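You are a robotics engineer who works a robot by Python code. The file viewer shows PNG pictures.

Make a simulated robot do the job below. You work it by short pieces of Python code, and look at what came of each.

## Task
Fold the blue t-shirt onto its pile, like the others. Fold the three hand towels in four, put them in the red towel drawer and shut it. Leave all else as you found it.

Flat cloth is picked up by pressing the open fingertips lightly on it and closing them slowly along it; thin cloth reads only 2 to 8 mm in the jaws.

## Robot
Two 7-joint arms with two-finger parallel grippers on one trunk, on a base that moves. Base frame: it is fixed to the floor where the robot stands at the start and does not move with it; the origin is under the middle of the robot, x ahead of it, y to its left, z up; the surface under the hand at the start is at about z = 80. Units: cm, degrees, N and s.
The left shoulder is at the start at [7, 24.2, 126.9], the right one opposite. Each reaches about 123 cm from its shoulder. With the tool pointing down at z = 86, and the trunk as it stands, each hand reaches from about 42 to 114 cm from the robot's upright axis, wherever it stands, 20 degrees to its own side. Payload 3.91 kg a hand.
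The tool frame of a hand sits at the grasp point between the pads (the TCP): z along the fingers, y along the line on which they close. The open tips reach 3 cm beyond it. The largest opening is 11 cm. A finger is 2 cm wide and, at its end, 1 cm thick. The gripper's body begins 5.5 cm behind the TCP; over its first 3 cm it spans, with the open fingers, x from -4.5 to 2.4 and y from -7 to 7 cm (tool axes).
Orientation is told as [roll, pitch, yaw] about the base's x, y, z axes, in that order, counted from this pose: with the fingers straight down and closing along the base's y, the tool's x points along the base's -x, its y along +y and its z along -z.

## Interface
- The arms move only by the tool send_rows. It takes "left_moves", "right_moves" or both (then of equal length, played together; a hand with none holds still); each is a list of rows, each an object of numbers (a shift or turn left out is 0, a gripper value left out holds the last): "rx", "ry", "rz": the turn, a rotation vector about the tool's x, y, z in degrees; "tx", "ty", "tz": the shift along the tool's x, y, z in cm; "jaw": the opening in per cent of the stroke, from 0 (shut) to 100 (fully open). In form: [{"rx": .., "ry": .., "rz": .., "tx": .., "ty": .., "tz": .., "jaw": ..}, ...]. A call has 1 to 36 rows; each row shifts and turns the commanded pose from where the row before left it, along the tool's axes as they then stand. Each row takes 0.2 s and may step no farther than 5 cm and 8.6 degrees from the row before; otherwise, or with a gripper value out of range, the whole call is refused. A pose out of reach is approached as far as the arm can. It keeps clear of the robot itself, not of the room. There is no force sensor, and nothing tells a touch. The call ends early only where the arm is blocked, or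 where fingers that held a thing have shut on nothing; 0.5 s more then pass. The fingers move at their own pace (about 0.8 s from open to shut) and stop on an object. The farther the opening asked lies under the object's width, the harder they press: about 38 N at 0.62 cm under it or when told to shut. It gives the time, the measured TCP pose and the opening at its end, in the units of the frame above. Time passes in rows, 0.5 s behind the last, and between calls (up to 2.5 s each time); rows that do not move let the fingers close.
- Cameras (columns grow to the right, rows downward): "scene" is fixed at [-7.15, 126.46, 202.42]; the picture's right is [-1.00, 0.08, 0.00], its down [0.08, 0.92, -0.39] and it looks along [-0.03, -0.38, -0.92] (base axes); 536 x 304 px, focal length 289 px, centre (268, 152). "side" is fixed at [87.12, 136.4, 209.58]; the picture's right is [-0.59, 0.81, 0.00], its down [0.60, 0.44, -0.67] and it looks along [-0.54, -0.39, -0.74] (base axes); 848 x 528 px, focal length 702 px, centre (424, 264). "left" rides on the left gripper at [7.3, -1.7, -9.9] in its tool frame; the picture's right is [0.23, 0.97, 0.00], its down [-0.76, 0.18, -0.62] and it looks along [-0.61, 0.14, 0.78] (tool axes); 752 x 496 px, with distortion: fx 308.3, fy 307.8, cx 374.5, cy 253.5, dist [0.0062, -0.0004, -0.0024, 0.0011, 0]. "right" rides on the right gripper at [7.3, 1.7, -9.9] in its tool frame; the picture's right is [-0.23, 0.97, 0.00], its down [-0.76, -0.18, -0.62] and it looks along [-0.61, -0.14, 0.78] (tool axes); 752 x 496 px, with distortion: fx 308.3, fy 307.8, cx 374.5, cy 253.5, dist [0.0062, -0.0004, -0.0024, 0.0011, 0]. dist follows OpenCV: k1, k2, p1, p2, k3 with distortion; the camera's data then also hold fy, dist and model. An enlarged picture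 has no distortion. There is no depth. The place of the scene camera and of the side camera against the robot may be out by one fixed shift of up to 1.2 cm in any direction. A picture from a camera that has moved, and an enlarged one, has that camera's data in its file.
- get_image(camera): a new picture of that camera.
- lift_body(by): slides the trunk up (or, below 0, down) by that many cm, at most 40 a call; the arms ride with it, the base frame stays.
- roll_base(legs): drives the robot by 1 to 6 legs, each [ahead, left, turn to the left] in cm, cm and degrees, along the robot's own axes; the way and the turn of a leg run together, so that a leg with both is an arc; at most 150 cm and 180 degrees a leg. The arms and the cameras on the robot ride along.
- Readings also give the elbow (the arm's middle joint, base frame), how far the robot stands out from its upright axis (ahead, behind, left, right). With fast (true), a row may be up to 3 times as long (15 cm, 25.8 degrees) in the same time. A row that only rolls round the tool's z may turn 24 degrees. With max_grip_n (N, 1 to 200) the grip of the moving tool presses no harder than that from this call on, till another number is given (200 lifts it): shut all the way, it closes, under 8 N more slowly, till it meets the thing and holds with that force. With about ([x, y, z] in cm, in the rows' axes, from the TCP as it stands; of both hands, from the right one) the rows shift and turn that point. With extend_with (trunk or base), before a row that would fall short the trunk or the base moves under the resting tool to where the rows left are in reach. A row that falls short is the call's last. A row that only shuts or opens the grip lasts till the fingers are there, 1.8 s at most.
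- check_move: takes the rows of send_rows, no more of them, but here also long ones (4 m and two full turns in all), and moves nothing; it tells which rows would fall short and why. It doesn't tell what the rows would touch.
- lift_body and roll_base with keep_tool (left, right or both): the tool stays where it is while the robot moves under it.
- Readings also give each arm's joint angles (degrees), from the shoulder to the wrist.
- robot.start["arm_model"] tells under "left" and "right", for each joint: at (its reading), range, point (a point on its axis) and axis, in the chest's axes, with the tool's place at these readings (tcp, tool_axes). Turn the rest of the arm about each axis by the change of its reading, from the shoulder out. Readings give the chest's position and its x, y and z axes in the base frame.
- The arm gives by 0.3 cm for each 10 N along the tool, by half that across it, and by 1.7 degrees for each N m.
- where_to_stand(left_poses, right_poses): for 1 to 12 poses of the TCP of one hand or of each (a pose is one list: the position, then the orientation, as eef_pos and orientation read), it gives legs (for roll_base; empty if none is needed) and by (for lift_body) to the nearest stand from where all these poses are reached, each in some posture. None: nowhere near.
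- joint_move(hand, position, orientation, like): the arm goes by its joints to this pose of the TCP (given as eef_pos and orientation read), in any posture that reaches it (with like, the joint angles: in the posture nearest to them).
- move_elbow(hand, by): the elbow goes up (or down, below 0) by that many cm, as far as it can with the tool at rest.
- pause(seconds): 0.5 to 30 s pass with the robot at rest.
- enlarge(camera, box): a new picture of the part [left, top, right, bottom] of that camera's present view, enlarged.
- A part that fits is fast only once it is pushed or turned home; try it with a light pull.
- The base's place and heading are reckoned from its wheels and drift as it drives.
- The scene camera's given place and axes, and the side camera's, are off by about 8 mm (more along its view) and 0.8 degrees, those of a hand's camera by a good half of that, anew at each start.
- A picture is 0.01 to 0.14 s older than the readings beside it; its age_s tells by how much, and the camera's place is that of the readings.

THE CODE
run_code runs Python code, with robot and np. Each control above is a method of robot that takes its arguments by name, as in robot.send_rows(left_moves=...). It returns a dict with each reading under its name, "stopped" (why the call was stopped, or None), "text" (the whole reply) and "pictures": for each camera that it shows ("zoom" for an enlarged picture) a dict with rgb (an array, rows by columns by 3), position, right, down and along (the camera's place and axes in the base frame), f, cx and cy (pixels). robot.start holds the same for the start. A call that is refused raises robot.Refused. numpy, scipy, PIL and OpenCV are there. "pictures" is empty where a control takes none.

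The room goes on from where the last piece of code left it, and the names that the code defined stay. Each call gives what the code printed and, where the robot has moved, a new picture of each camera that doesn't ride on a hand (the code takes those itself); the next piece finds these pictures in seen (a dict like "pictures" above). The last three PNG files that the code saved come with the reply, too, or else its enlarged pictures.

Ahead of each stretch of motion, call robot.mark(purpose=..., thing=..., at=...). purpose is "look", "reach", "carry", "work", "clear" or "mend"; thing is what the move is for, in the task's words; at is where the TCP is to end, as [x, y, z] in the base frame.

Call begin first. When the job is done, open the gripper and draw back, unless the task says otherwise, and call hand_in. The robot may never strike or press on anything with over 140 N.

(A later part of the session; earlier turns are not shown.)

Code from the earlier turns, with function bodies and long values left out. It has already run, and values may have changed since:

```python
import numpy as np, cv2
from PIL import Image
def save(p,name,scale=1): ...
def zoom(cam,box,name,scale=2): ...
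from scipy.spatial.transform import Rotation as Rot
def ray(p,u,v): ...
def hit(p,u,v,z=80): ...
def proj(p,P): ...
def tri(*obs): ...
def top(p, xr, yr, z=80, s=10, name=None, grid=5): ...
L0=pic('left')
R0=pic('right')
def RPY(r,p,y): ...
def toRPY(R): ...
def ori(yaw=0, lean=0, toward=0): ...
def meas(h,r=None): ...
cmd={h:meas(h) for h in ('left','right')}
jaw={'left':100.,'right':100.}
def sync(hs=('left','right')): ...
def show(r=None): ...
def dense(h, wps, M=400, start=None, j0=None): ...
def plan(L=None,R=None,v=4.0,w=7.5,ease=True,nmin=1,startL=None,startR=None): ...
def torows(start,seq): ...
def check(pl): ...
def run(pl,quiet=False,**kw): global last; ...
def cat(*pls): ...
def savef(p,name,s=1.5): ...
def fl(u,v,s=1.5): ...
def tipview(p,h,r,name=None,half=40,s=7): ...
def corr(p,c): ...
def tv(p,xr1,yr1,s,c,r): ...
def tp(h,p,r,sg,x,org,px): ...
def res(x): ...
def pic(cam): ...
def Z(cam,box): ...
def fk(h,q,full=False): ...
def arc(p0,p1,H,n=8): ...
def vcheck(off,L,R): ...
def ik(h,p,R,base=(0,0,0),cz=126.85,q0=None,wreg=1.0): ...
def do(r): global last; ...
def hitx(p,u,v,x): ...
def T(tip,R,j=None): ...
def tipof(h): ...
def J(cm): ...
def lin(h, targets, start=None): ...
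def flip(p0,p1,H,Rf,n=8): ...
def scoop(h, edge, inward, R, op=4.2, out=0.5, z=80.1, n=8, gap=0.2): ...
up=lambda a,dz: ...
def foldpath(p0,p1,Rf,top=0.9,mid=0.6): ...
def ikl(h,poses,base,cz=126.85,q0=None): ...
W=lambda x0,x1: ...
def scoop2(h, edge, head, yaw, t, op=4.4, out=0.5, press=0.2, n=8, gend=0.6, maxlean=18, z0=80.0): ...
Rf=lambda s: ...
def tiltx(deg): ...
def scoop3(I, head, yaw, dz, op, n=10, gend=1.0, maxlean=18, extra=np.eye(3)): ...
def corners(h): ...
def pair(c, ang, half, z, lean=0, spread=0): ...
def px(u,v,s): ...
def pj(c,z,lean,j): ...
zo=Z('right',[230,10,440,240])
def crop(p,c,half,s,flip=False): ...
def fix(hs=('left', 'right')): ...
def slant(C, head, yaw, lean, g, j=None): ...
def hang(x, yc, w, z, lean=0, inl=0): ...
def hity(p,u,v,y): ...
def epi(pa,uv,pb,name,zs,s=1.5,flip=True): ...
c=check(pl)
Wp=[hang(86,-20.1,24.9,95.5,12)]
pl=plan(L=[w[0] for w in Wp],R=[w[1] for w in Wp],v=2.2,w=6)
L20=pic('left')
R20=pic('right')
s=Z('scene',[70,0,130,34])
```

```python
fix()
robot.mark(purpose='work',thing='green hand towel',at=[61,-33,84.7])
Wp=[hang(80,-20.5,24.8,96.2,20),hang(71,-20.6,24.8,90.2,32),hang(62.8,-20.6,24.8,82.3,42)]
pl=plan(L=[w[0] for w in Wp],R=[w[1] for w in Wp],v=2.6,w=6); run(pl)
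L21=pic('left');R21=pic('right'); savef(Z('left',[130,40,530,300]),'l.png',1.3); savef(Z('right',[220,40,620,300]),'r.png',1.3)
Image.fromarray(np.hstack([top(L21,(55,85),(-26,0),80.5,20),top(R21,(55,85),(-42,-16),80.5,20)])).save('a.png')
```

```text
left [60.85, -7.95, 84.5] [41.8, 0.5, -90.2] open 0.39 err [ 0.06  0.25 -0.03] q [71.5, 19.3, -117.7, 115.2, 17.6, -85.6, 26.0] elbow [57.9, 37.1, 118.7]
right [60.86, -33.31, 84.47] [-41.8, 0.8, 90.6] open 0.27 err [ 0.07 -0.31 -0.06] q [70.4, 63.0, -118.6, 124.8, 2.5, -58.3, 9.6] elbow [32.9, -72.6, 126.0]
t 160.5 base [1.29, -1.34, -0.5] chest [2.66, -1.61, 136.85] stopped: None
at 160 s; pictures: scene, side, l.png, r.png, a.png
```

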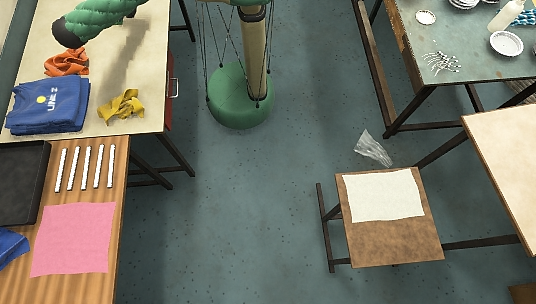

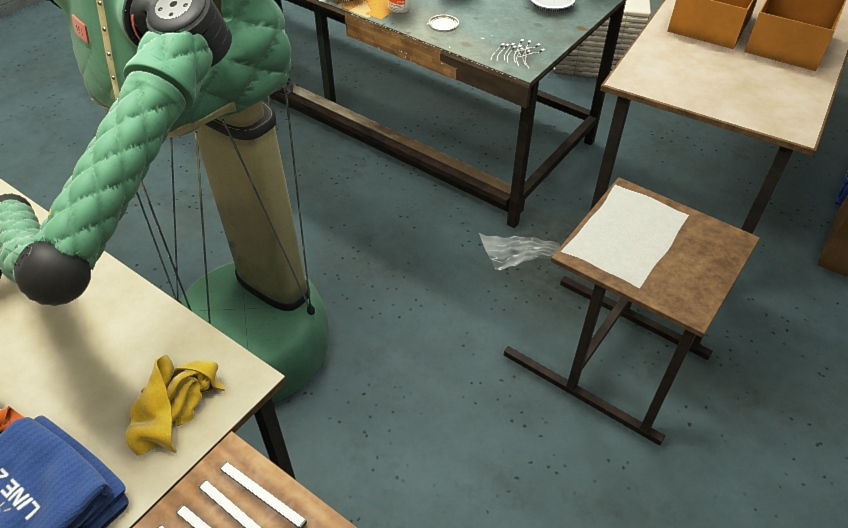

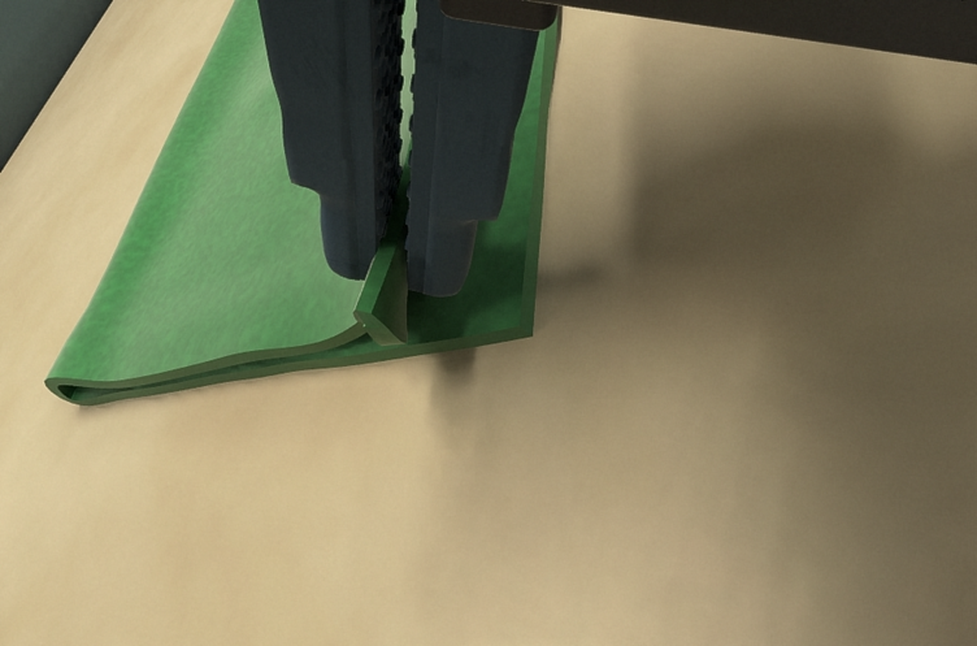

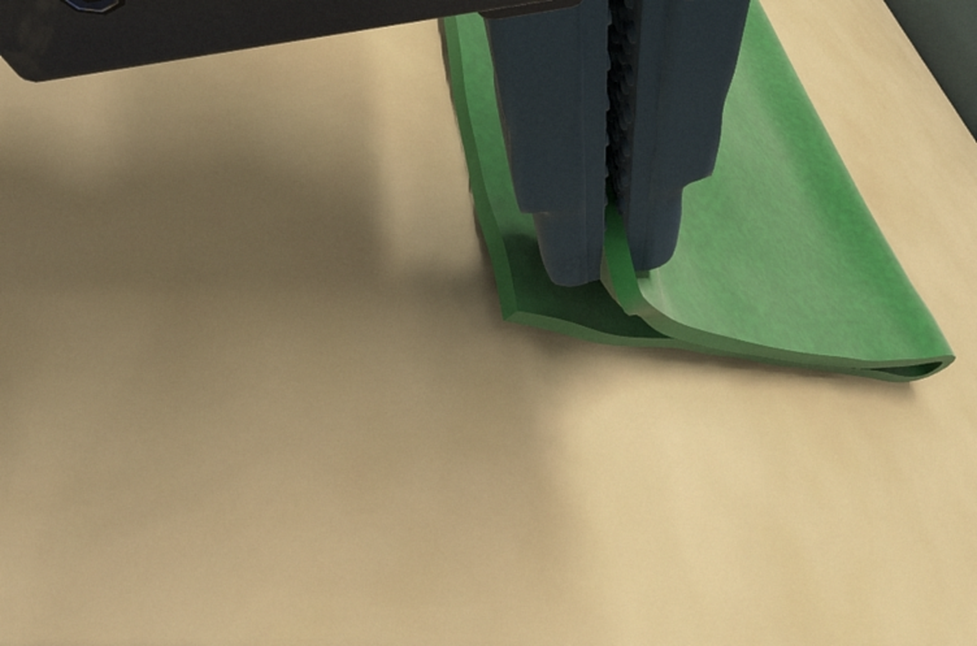

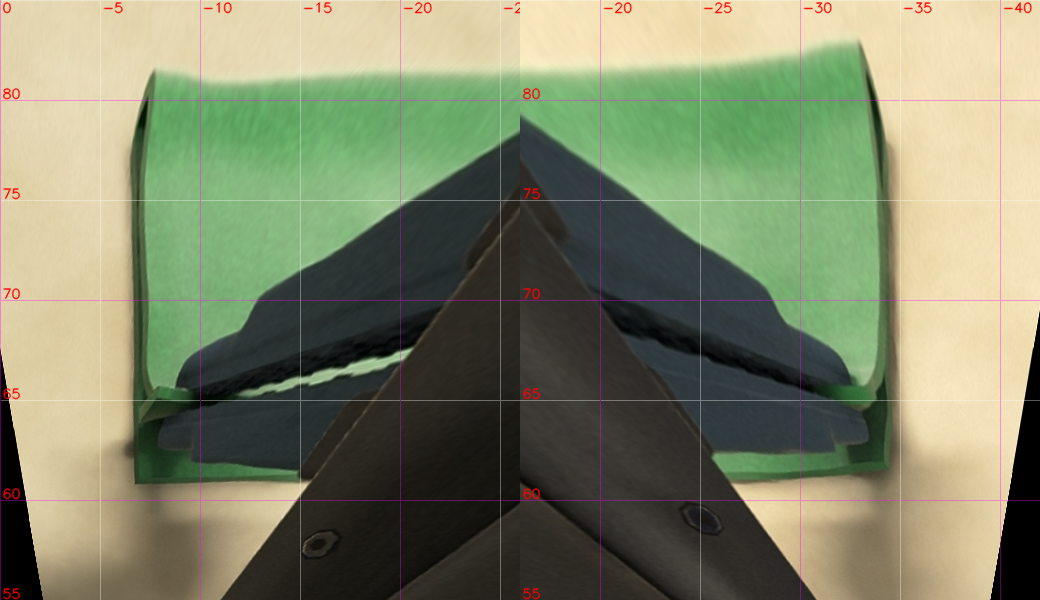

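```python
fix()
def release(xl,xr,yl,yr,lean=42):
    A=Rot.from_euler('y',-lean,degrees=True).as_matrix(); out={}
    for h,x,y,R in (('left',xl,yl,A@ori(-90)),('right',xr,yr,A@ori(90))):
        out[h]=lin(h,[(T((x,y,82.1),R,0),2),(T((x-0.3,y,82.4),R,J(1.8)),3),(T((x-3.5,y,83.6),R,J(2.4)),2)])
    return out
robot.mark(purpose='work',thing='green hand towel',at=[60.5,-33,84.3])
run(release(61.6,62.5,-8.0,-33.2),quiet=True)
robot.mark(purpose='reach',thing='green hand towel',at=[62.5,-9,91])
pl=plan(L=[T((58,-5,89),ori(-85,32,0),J(4)),T((72,-3,94),ori(-45,8,0),J(5.2)),T((78,-8.8,88),tiltx(8)@ori(0,6,-90))],
        R=[T((57,-33,89),ori(85,32,0),J(4)),T((58,-25,93),ori(45,14,0),J(5.2)),T((63,-8.8,88),tiltx(-8)@ori(0,6,-90))],v=4,w=8)
c=check(pl)
W2=lambda x,s:[T((x,-11,80.7),tiltx(s)@ori(0,15,-90)),T((x,-20,89),tiltx(s)@ori(0,10,90)),T((x,-31,82.8),tiltx(s)@ori(0,35,90)),T((x,-36,84),tiltx(s)@ori(0,30,90))]
c2=check(cat(pl,plan(L=W2(78,8),R=W2(63,-8),startL=pl['left'][-1][:2],startR=pl['right'][-1][:2])))
if 'every row' in c['text']: run(pl)
L22=pic('left');R22=pic('right')
Image.fromarray(np.vstack([top(L22,(70,86),(-38,0),80.7,22),top(R22,(56,78),(-38,0),80.7,22)])).save('a.png')
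```

```text
15 rows; every row is in reach
27 rows; left hand would fall short: row 25, 26, 27 (row 25: joint 2 at its end (1 is at the shoulder); short by 1.4 cm and 3.0 degrees; the last pose is in reach with the trunk moved by -30.0 cm; with extend_with the robot looks for a place from which the rows are in reach)
left [78.41, -7.51, 90.61] [-4.0, 7.8, 1.0] open 5.25 err [-0.01  0.98 -0.34] q [64.9, 20.6, -83.3, 86.1, 75.0, -85.1, 66.3] elbow [56.2, 37.9, 115.2]
right [63.04, -8.69, 90.19] [-7.2, -8.1, -1.0] open 5.22 err [ 0.46 -0.2  -0.76] q [68.3, 35.4, -97.6, 116.6, 55.5, -87.1, 86.2] elbow [50.6, -54.49, 119.3]
t 167.3 base [1.28, -1.34, -0.5] chest [2.96, -1.35, 136.82] stopped: None
at 167 s; pictures: scene, side, a.png
```

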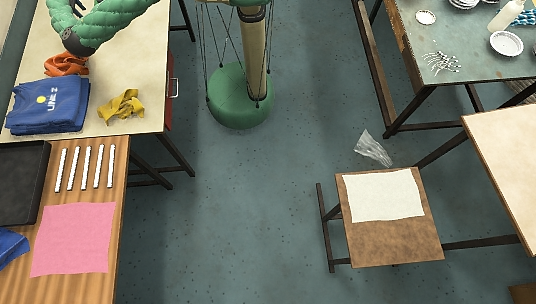

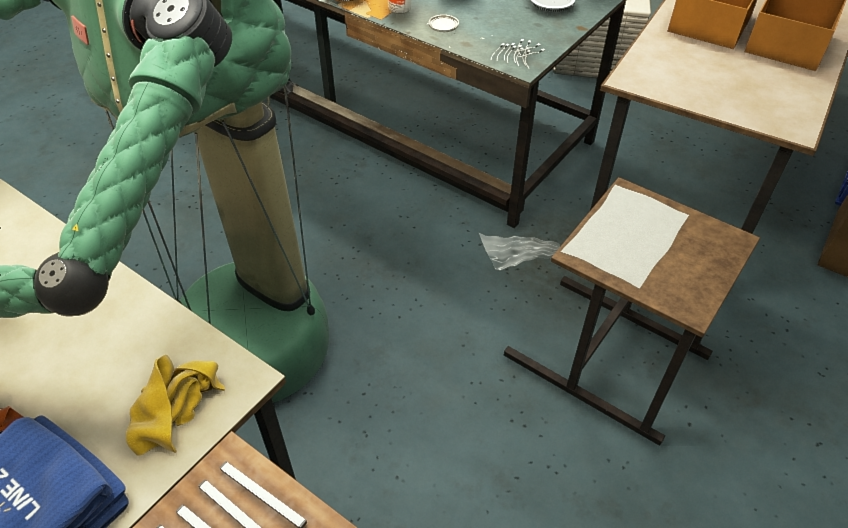

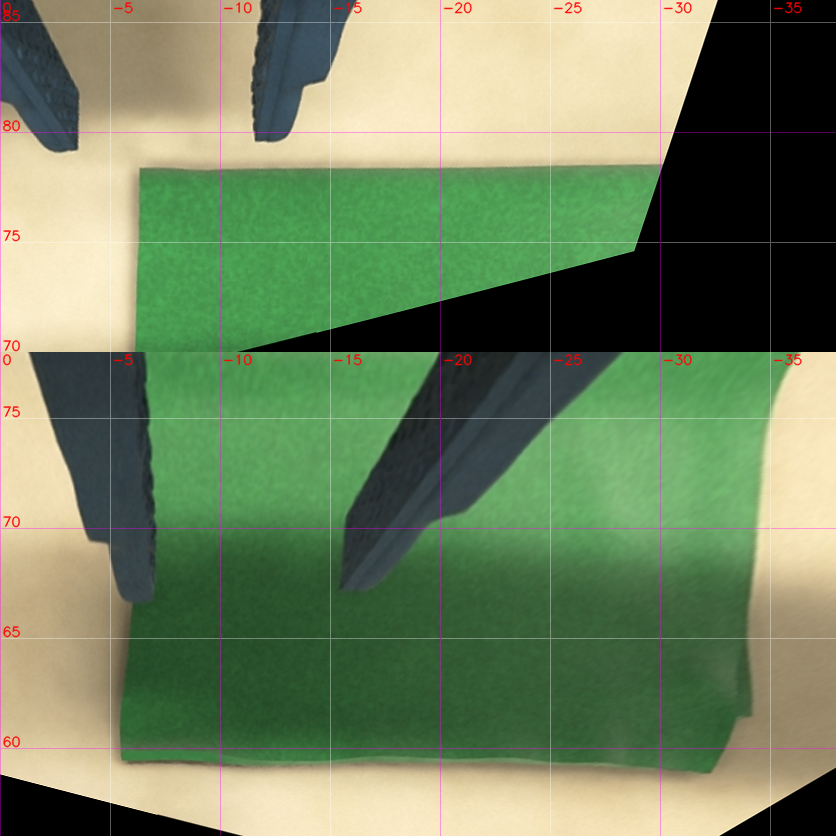

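```python
r=robot.get_image(camera='left'); print([k for k in r.keys()]); print(r['text'][:600])
def campose(h):
    p=robot.get_image(camera=h)['pictures'][h]
    A=np.array([p['right'],p['down'],p['along']]).T; p0=(L0 if h=='left' else R0); A0=np.array([p0['right'],p0['down'],p0['along']]).T
    t0,Rt0=meas(h,robot.start); R=Rot.from_matrix(A@A0.T@Rt0).as_matrix(); return np.array(p['position'])-R@Rt0.T@(np.array(p0['position'])-t0),R
for h in ('left','right'):
    p,R=campose(h); print(h,p,toRPY(R),'cmd',cmd[h][0],toRPY(cmd[h][1]))
savef(Z('right',[60,20,500,260]),'r.png',1.3)
```

```text
['stopped', 'text', 'taken', 'pictures']
taken
left [78.41 -7.52 90.57] [-4.02  7.68  0.98] cmd [78.42 -8.49 90.95] [-6.  8.  0.]
right [63.04 -8.71 90.18] [-7.21 -8.18 -0.93] cmd [62.58 -8.49 90.95] [-6. -8. -0.]
at 167 s; pictures: r.png
```

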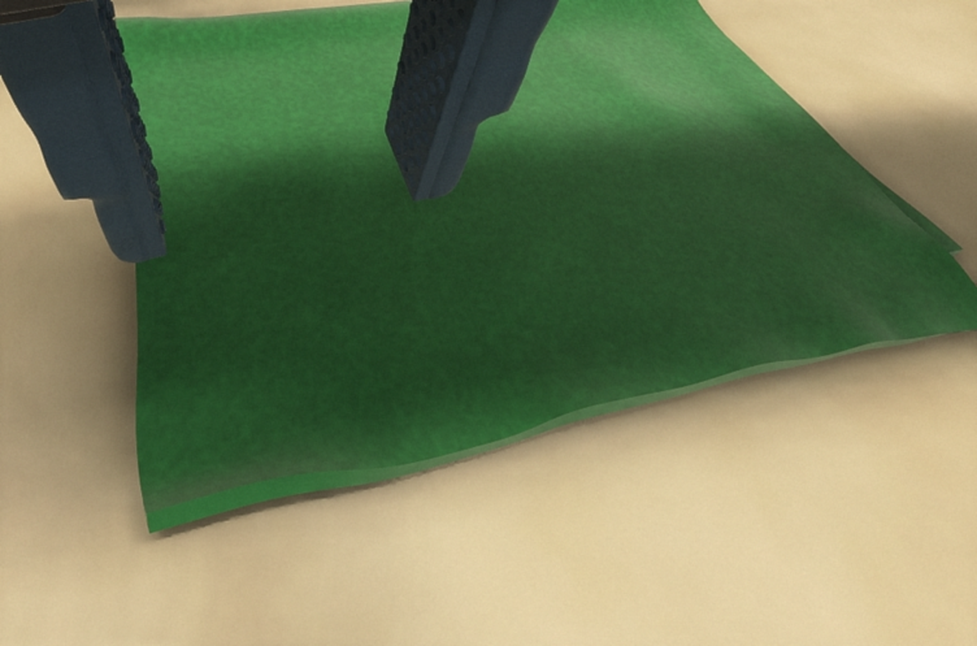

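```python
sync()
aL,sL=scoop3((76.4,-10.9,80.6),-90,0,0.6,5.1,extra=tiltx(8),n=9,maxlean=20); aR,sR=scoop3((62.5,-10.6,80.6),-90,0,0.6,5.6,extra=tiltx(-8),n=9,maxlean=20)
robot.mark(purpose='reach',thing='green hand towel',at=list(aR[0]))
pl=cat(plan(L=[up(aL,1.3)],R=[up(aR,1.3)],v=2.5),{'left':[up(aL,0.5),aL],'right':[up(aR,0.5),aR]})
c=check(cat(pl,{'left':sL,'right':sR}))
if 'every row' in c['text']:
    run(pl); print(corners('left'),corners('right'))
    robot.mark(purpose='work',thing='green hand towel',at=list(sR[-1][0]))
    run({'left':sL,'right':sR})
savef(Z('right',[230,60,530,300]),'r.png',1.1); savef(Z('left',[230,60,530,300]),'l.png',1.1)
```

```text
16 rows; every row is in reach
left [76.82, -8.04, 83.56] [-6.5, 8.2, 0.2] open 5.25 err [ 0.04 -0.01  0.29] q [60.1, 19.9, -83.9, 83.4, 72.4, -79.9, 63.6] elbow [54.4, 37.3, 111.3]
right [62.13, -7.5, 83.48] [-5.9, -8.5, 0.0] open 5.52 err [0.01 0.01 0.21] q [64.0, 33.7, -100.0, 112.7, 50.2, -82.2, 85.9] elbow [49.9, -53.0, 115.8]
t 168.8 base [1.28, -1.34, -0.5] chest [2.84, -1.34, 136.89] stopped: None
[array([76.34, -5.77, 80.32]), array([ 76.45, -10.99,  80.9 ])] [array([62.61, -5.06, 80.25]), array([ 62.53, -10.55,  80.81])]
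left [76.87, -9.18, 83.48] [-19.8, 8.3, 0.1] open 0.84 err [0.1  0.22 0.26] q [56.3, 22.0, -79.4, 84.4, 76.1, -70.6, 59.5] elbow [52.3, 39.3, 108.9]
right [62.16, -8.98, 83.43] [-19.8, -8.1, 0.0] open 0.84 err [0.03 0.12 0.21] q [66.1, 29.9, -103.3, 110.1, 51.4, -94.2, 88.4] elbow [52.1, -49.9, 116.5]
t 175.9 base [1.28, -1.34, -0.5] chest [2.77, -1.18, 136.88] stopped: None
at 176 s; pictures: scene, side, r.png, l.png
```

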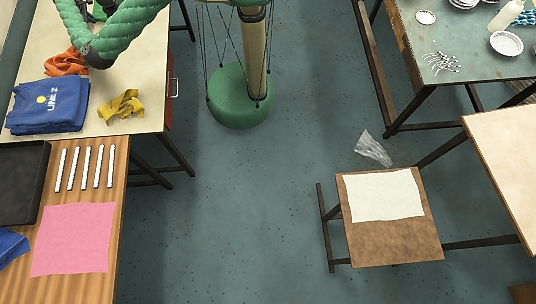

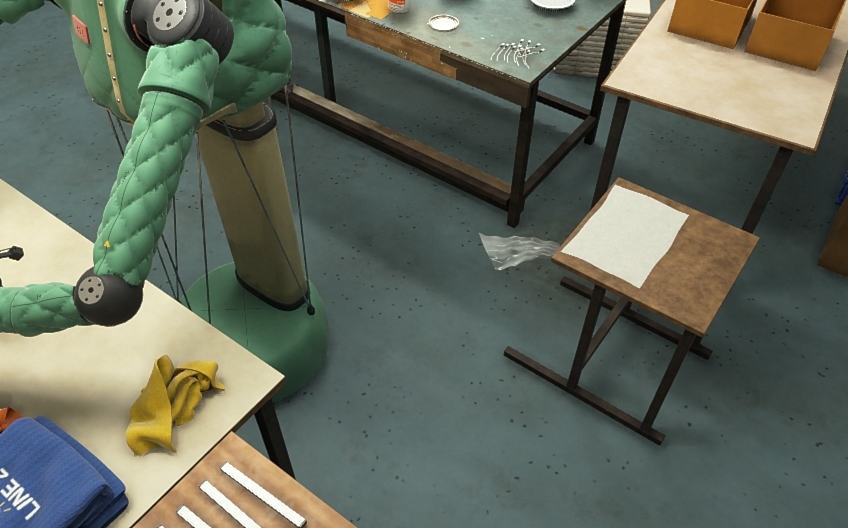

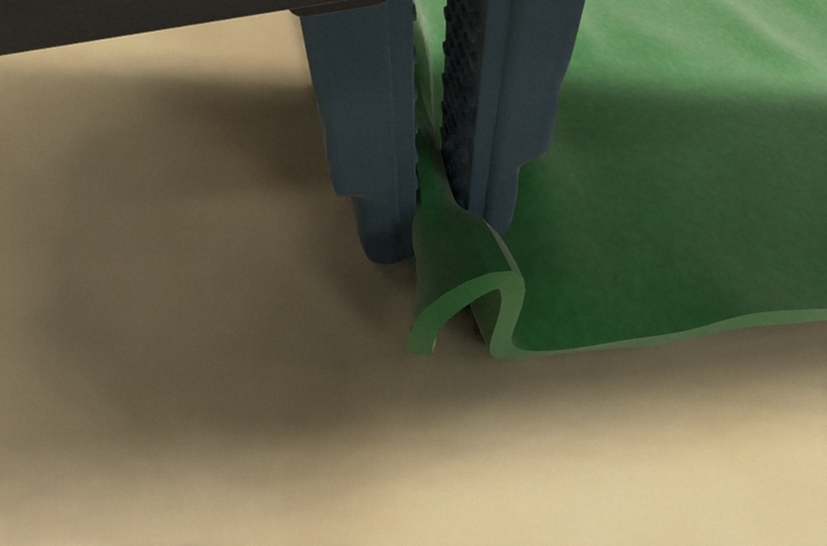

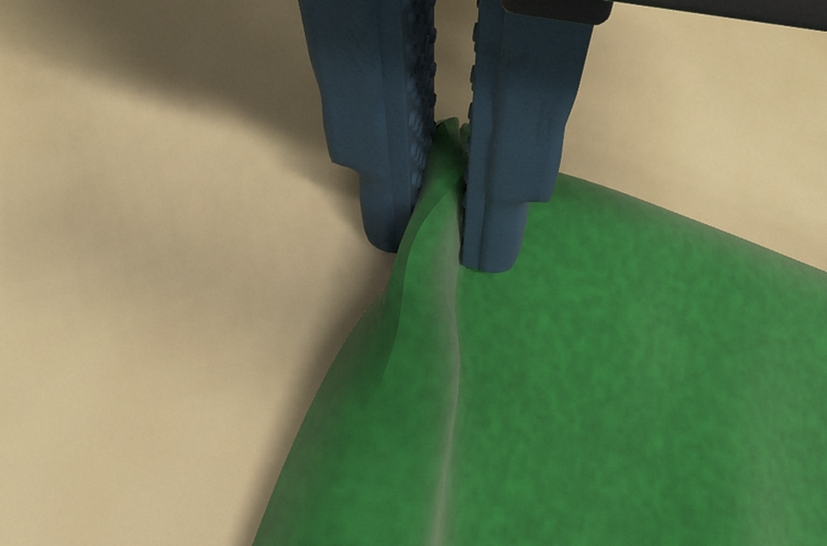

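```python
robot.mark(purpose='work',thing='green hand towel',at=[62,-13,88])
run(plan(L=[T((76.4,-13,85),tiltx(8)@ori(0,10,-90))],R=[T((62.5,-12.7,85),tiltx(-8)@ori(0,10,-90))],v=2))
savef(Z('right',[180,20,580,300]),'r.png',1.3)
s=Z('scene',[85,0,145,34]); save(s,'b.png',1.5); save(Z('side',[0,220,120,320]),'a.png')
```

```text
left [76.8, -12.5, 88.06] [-10.3, 8.0, 0.0] open 0.81 err [-0.01 -0.02  0.13] q [61.5, 17.8, -81.8, 84.7, 74.2, -79.9, 66.0] elbow [55.5, 35.4, 112.2]
right [62.14, -12.21, 87.95] [-10.0, -8.3, -0.1] open 0.78 err [ 0.05 -0.03  0.02] q [67.7, 37.9, -99.8, 117.2, 53.1, -87.1, 85.1] elbow [49.1, -56.4, 119.2]
t 177.9 base [1.28, -1.34, -0.6] chest [2.93, -1.41, 136.74] stopped: None
at 178 s; pictures: scene, side, r.png, b.png, a.png
```

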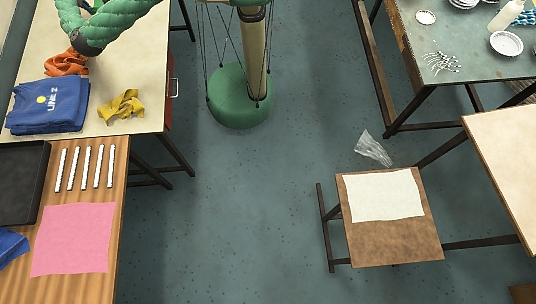

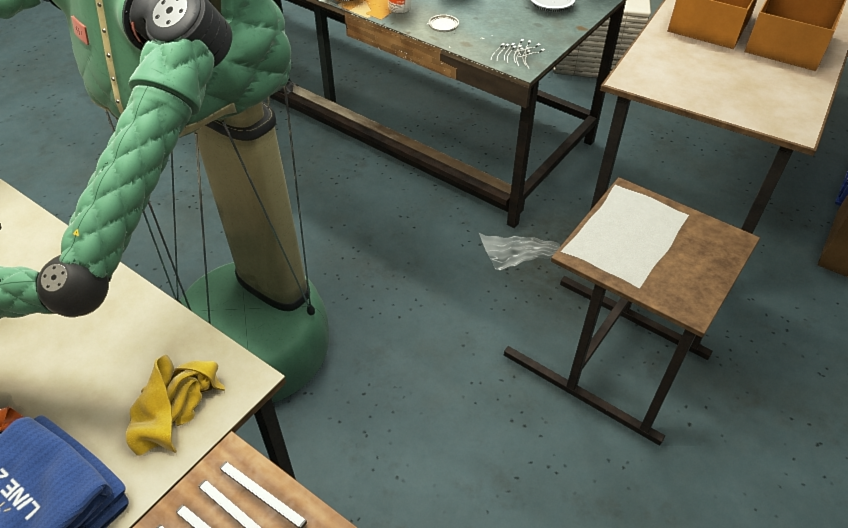

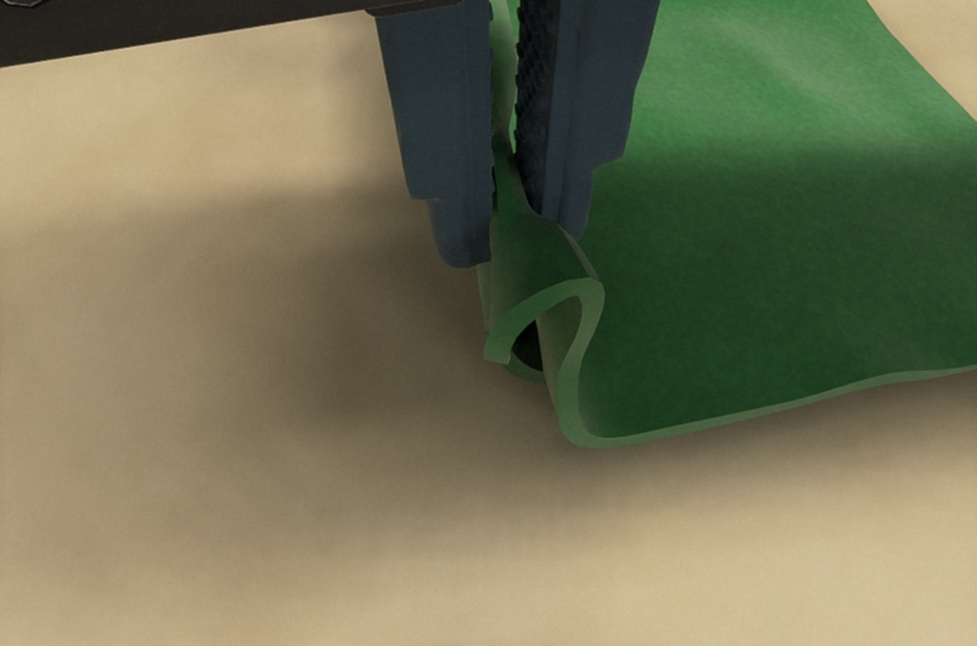

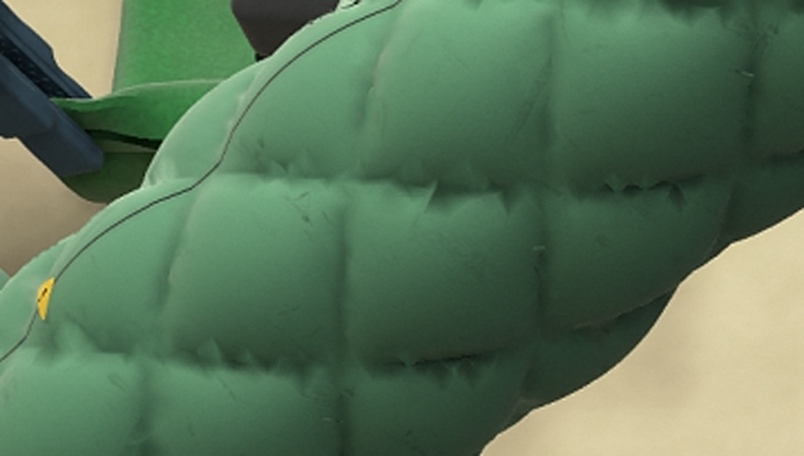

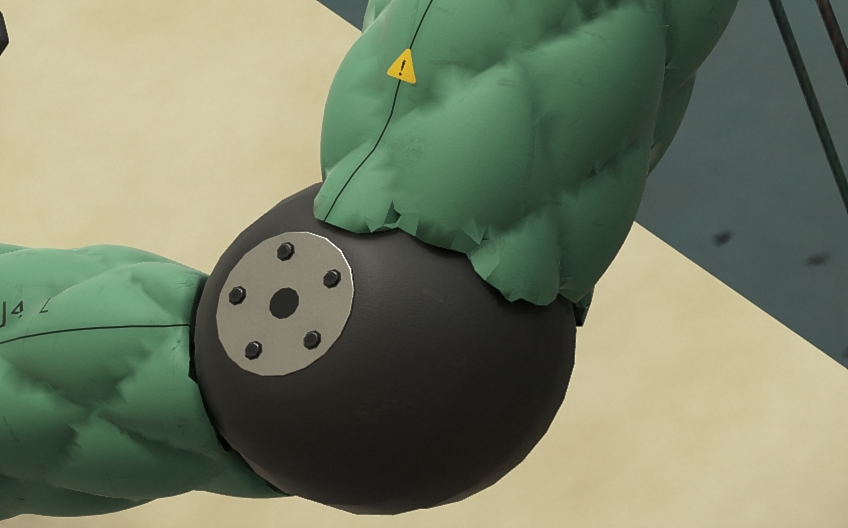

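```python
robot.mark(purpose='work',thing='green hand towel',at=[62,-31,85.5])
pl=plan(L=[T((76.5,-19.5,88.8),tiltx(8)@ori(0,8,90)),T((76.6,-25,86.5),tiltx(8)@ori(0,20,90)),T((76.7,-29.3,83.2),tiltx(8)@ori(0,28,90))],
        R=[T((62.6,-19.5,88.8),tiltx(-8)@ori(0,10,90)),T((62.7,-25,86.5),tiltx(-8)@ori(0,25,90)),T((62.8,-29.5,83.2),tiltx(-8)@ori(0,36,90))],v=2.2,w=7)
c=check(pl)
if 'every row' in c['text']: run(pl)
L23=pic('left');R23=pic('right')
savef(Z('right',[180,40,580,300]),'r.png',1.3); savef(Z('left',[180,40,580,300]),'l.png',1.3)
Image.fromarray(np.vstack([top(L23,(70,84),(-38,-14),80.5,25,grid=2),top(R23,(56,68),(-38,-14),80.5,25,grid=2)])).save('a.png')
```

```text
11 rows; every row is in reach
left [77.09, -30.83, 86.0] [27.9, 8.2, 0.1] open 0.81 err [ 0.02 -0.12  0.18] q [68.0, -16.9, -97.1, 44.5, 70.4, -103.0, 63.8] elbow [55.4, 3.1, 117.5]
right [62.44, -31.31, 85.66] [35.7, -8.4, -0.3] open 0.69 err [-0.02 -0.05  0.06] q [56.7, 67.2, -91.4, 112.5, 91.5, -36.0, 29.7] elbow [27.9, -74.2, 123.5]
t 181.4 base [1.28, -1.34, -0.6] chest [2.77, -2.03, 136.83] stopped: None
at 182 s; pictures: scene, side, r.png, l.png, a.png
```

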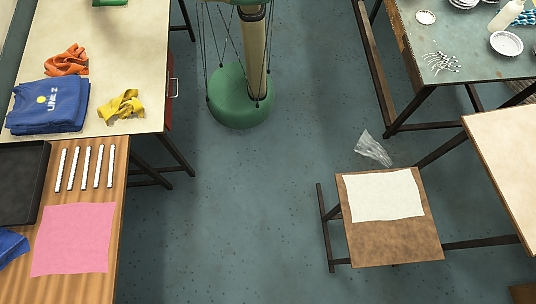

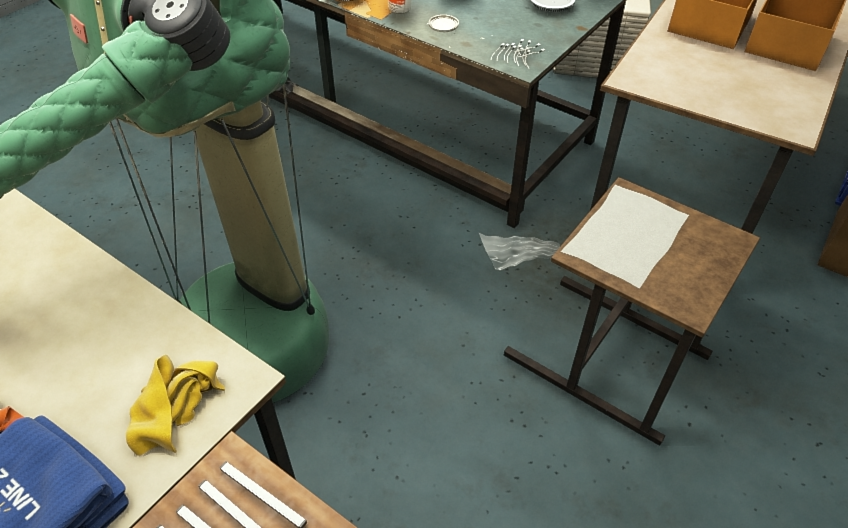

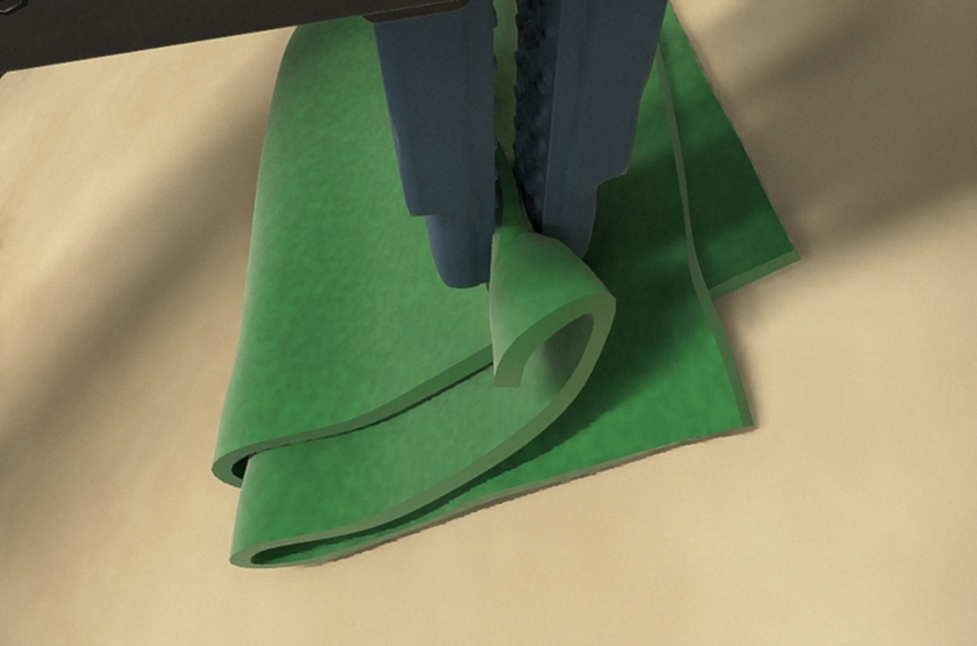

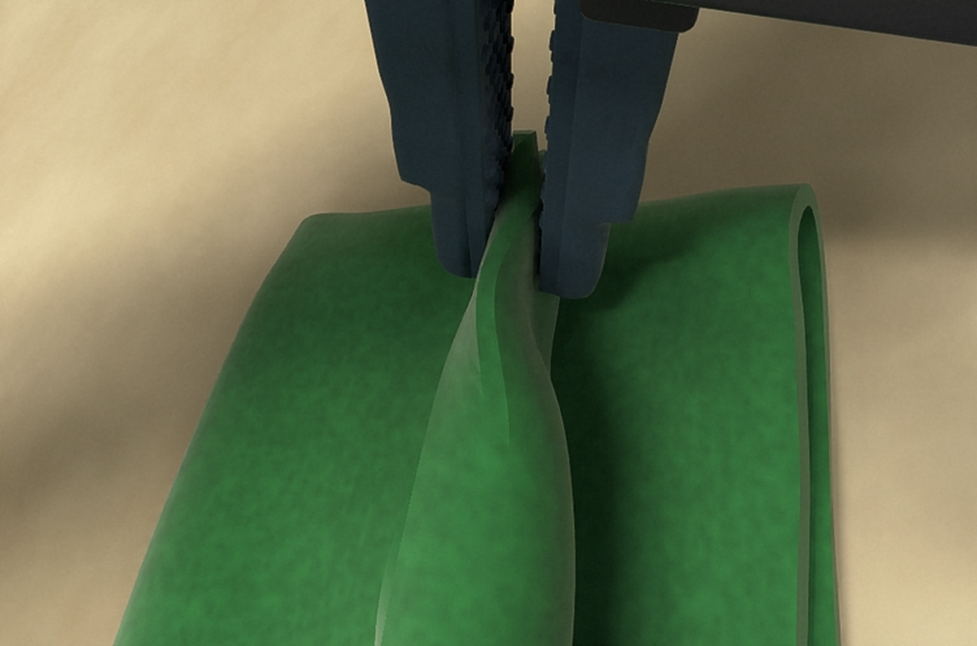

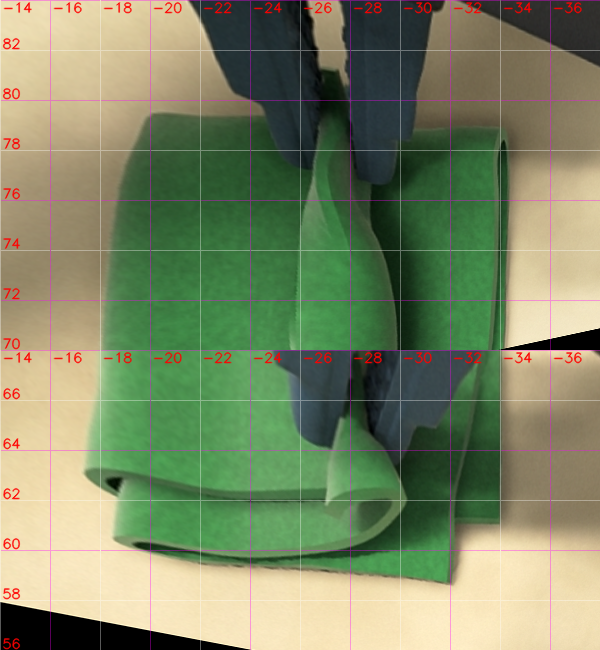

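```python
robot.mark(purpose='clear',thing='green hand towel',at=[60,-30,97])
tl=tiltx(8);tr=tiltx(-8)
p1={'left':lin('left',[(T((76.6,-29.9,83.0),tl@ori(0,27,90),0),1),(T((76.6,-30.3,82.9),tl@ori(0,26,90),J(2.6)),3),(T((76.6,-35,82.9),tl@ori(0,15,90),J(2.8)),4)]),
    'right':lin('right',[(T((62.6,-30.0,83.0),tr@ori(0,35,90),0),1),(T((62.6,-30.4,82.9),tr@ori(0,34,90),J(2.6)),3),(T((62.6,-35.2,82.9),tr@ori(0,24,90),J(2.8)),4)])}
jl=dict(jaw); jaw['left']=jaw['right']=J(2.8)
p2=plan(L=[T((77,-34,89),tl@ori(0,8,90)),T((76,-12,99),ori(0)),T((72,18,98),ori(0),J(4.6))],R=[T((62,-35,89),tr@ori(0,14,90)),T((60,-33,96),ori(0,0,90)),T((62,-24,101),ori(5),J(4))],v=4.5,w=8,startL=p1['left'][-1][:2],startR=p1['right'][-1][:2])
jaw.update(jl)
pl=cat(p1,p2); c=check(pl)
if 'every row' in c['text']: run(pl)
L24=pic('left');R24=pic('right')
savef(Z('right',[200,20,560,260]),'r.png',1.3); savef(L24,'l.png',1.4)
top(R24,(54,84),(-40,-14),81,25,'a.png',grid=2)
```

```text
23 rows; every row is in reach
left [71.97, 18.07, 100.98] [0.0, 0.1, -0.1] open 4.62 err [-0.03  0.07 -0.02] q [69.0, 49.1, -82.1, 112.1, 74.0, -87.4, 63.0] elbow [45.1, 61.0, 123.7]
right [61.89, -23.96, 104.07] [0.1, -0.1, 5.0] open 4.08 err [-0.11  0.04  0.07] q [76.6, 56.5, -90.9, 125.7, 76.4, -84.3, 64.2] elbow [39.7, -69.0, 129.3]
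t 186.8 base [1.28, -1.34, -0.5] chest [2.77, -1.3, 136.86] stopped: None
at 187 s; pictures: scene, side, r.png, l.png, a.png
```

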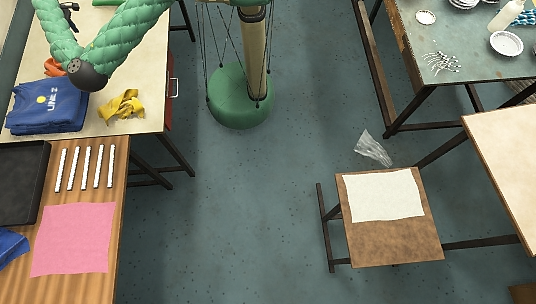

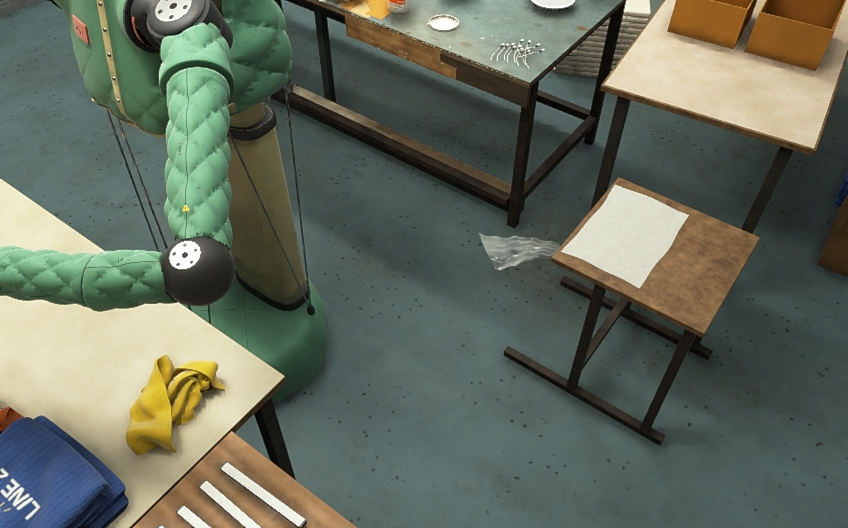

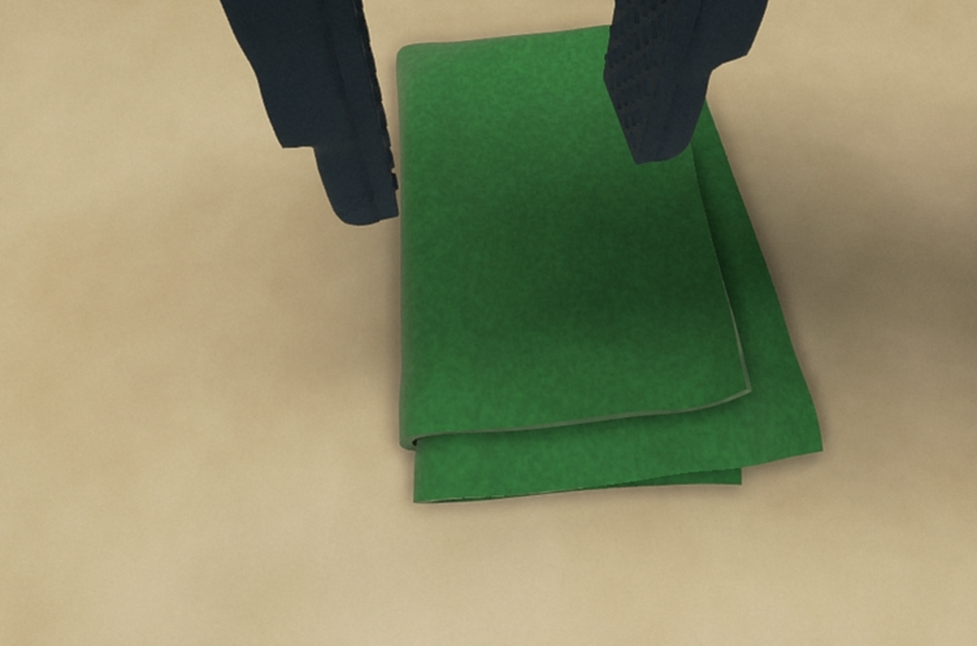

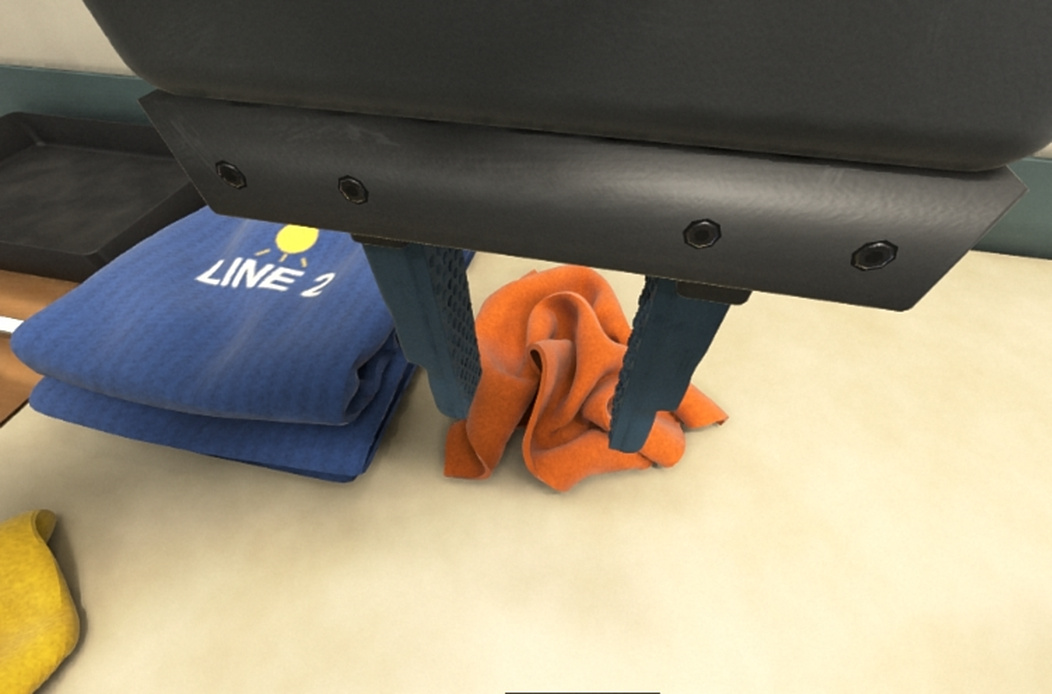

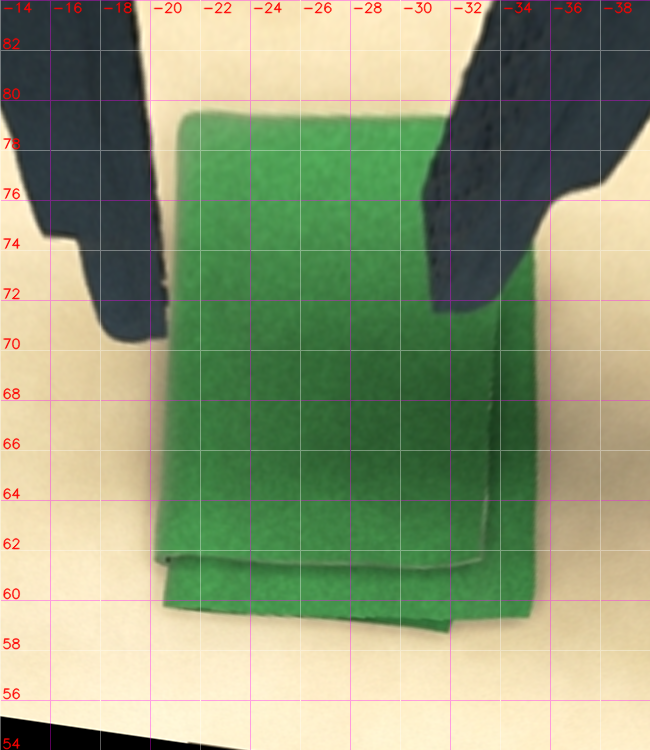

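```python
zo2=Z('left',[220,135,445,320]); savef(zo2,'l.png',1.7)
savef(R0,'r.png',1.5)
so=Z('scene',[40,40,95,82]); save(so,'a.png',1.5)
```

```text
at 187 s; pictures: l.png, r.png, a.png
```

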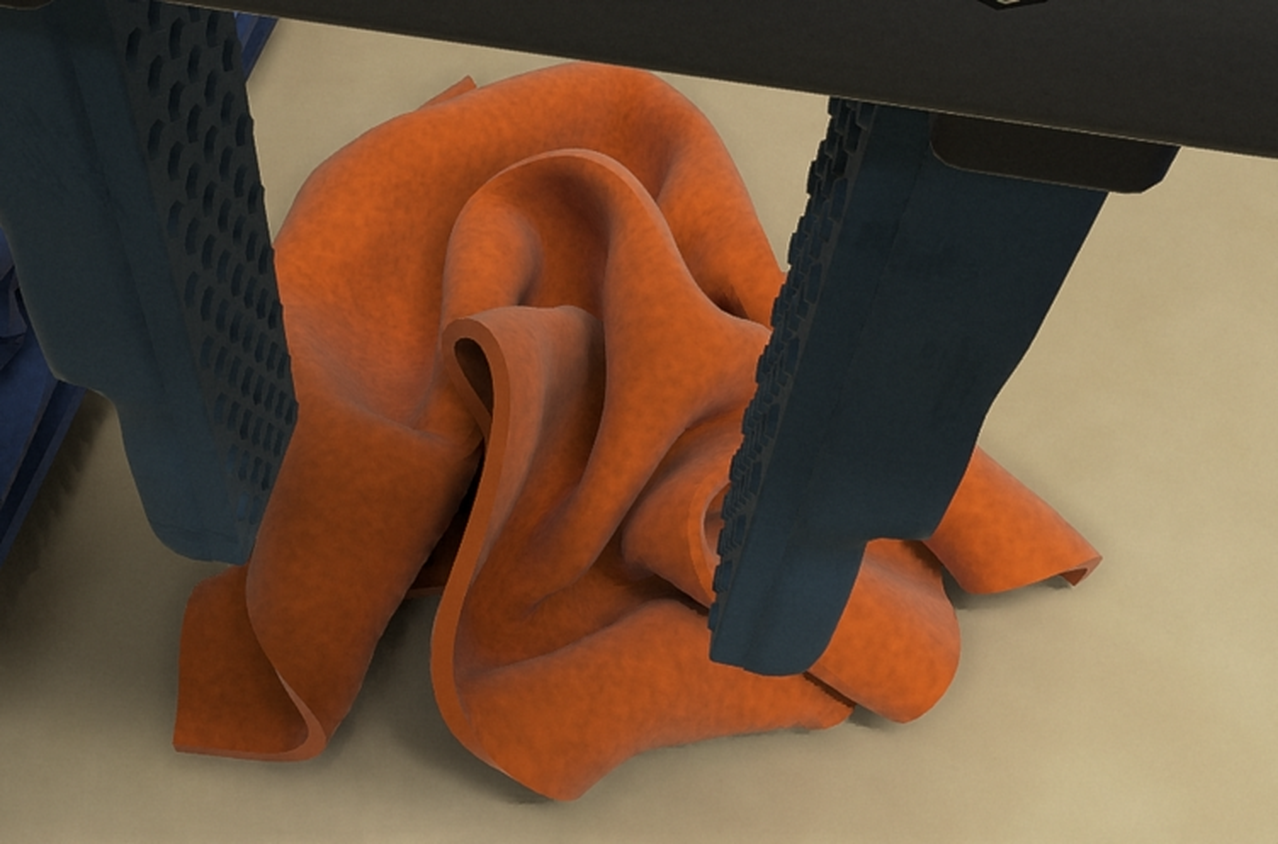

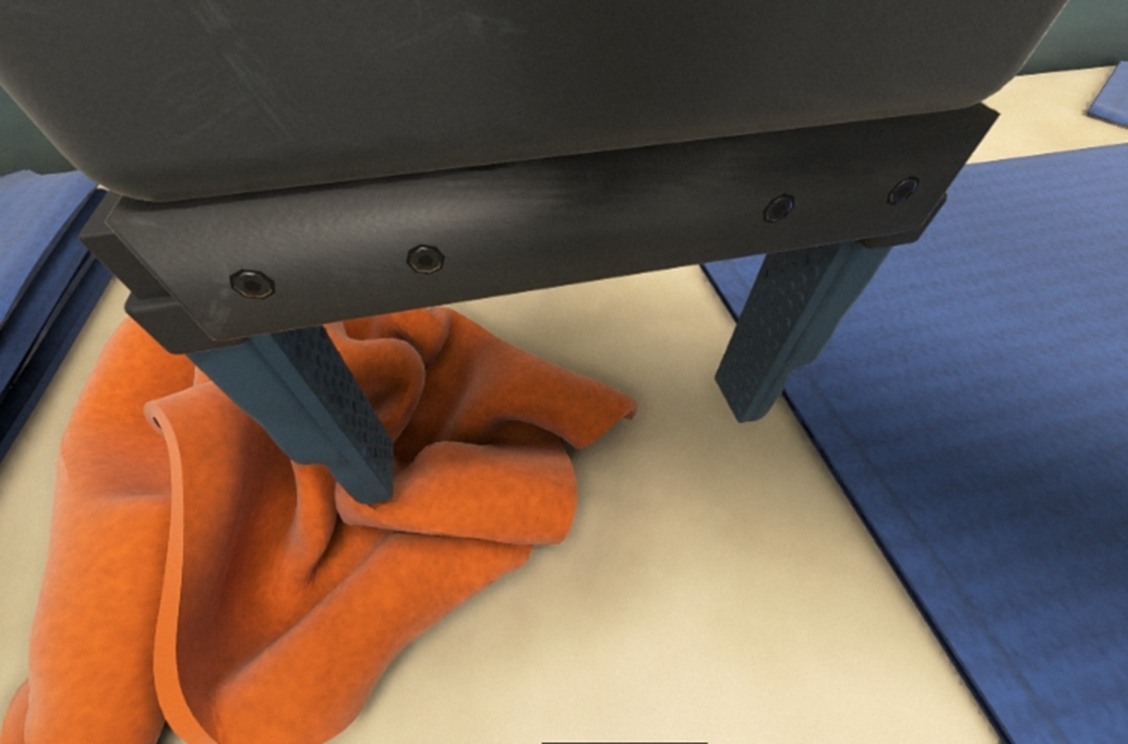

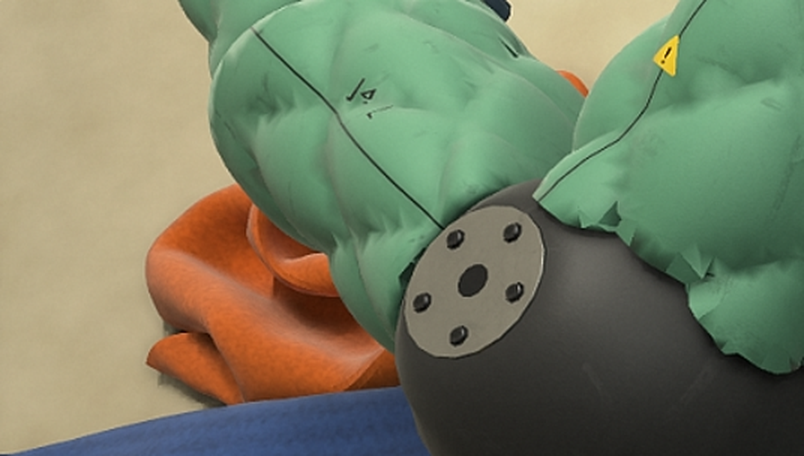

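```python
print('oC',hit(zo2,*fl(174,748,1.7),80.3),'edge far',hit(zo2,*fl(188,600,1.7),80.5),'loop',tri((zo2,*fl(325,745,1.7)),(zo,*fl(641,668,1.6))))
print('kink',tri((zo2,*fl(188,600,1.7)),(zo,*fl(465,625,1.6))),'oC tri',tri((zo2,*fl(174,748,1.7)),(zo,*fl(545,750,1.6))))
print('upper',tri((zo2,*fl(247,600,1.7)),(zo,*fl(492,590,1.6))))
Image.fromarray(np.hstack([top(zo2,(72,86),(17,31),80.4,40,grid=2),top(zo,(72,86),(17,31),80.4,40,grid=2)])).save('a.png')
```

```text
oC [74.99 25.67 80.3 ] edge far [78.4  26.51 80.5 ] loop (array([75.46, 21.82, 82.01]), [0.39, 0.39])
kink (array([78.64, 25.89, 81.12]), [0.66, 0.66]) oC tri (array([75.08, 25.16, 81.03]), [0.44, 0.44])
upper (array([79.13, 24.69, 80.65]), [0.64, 0.64])
at 187 s; pictures: a.png
```

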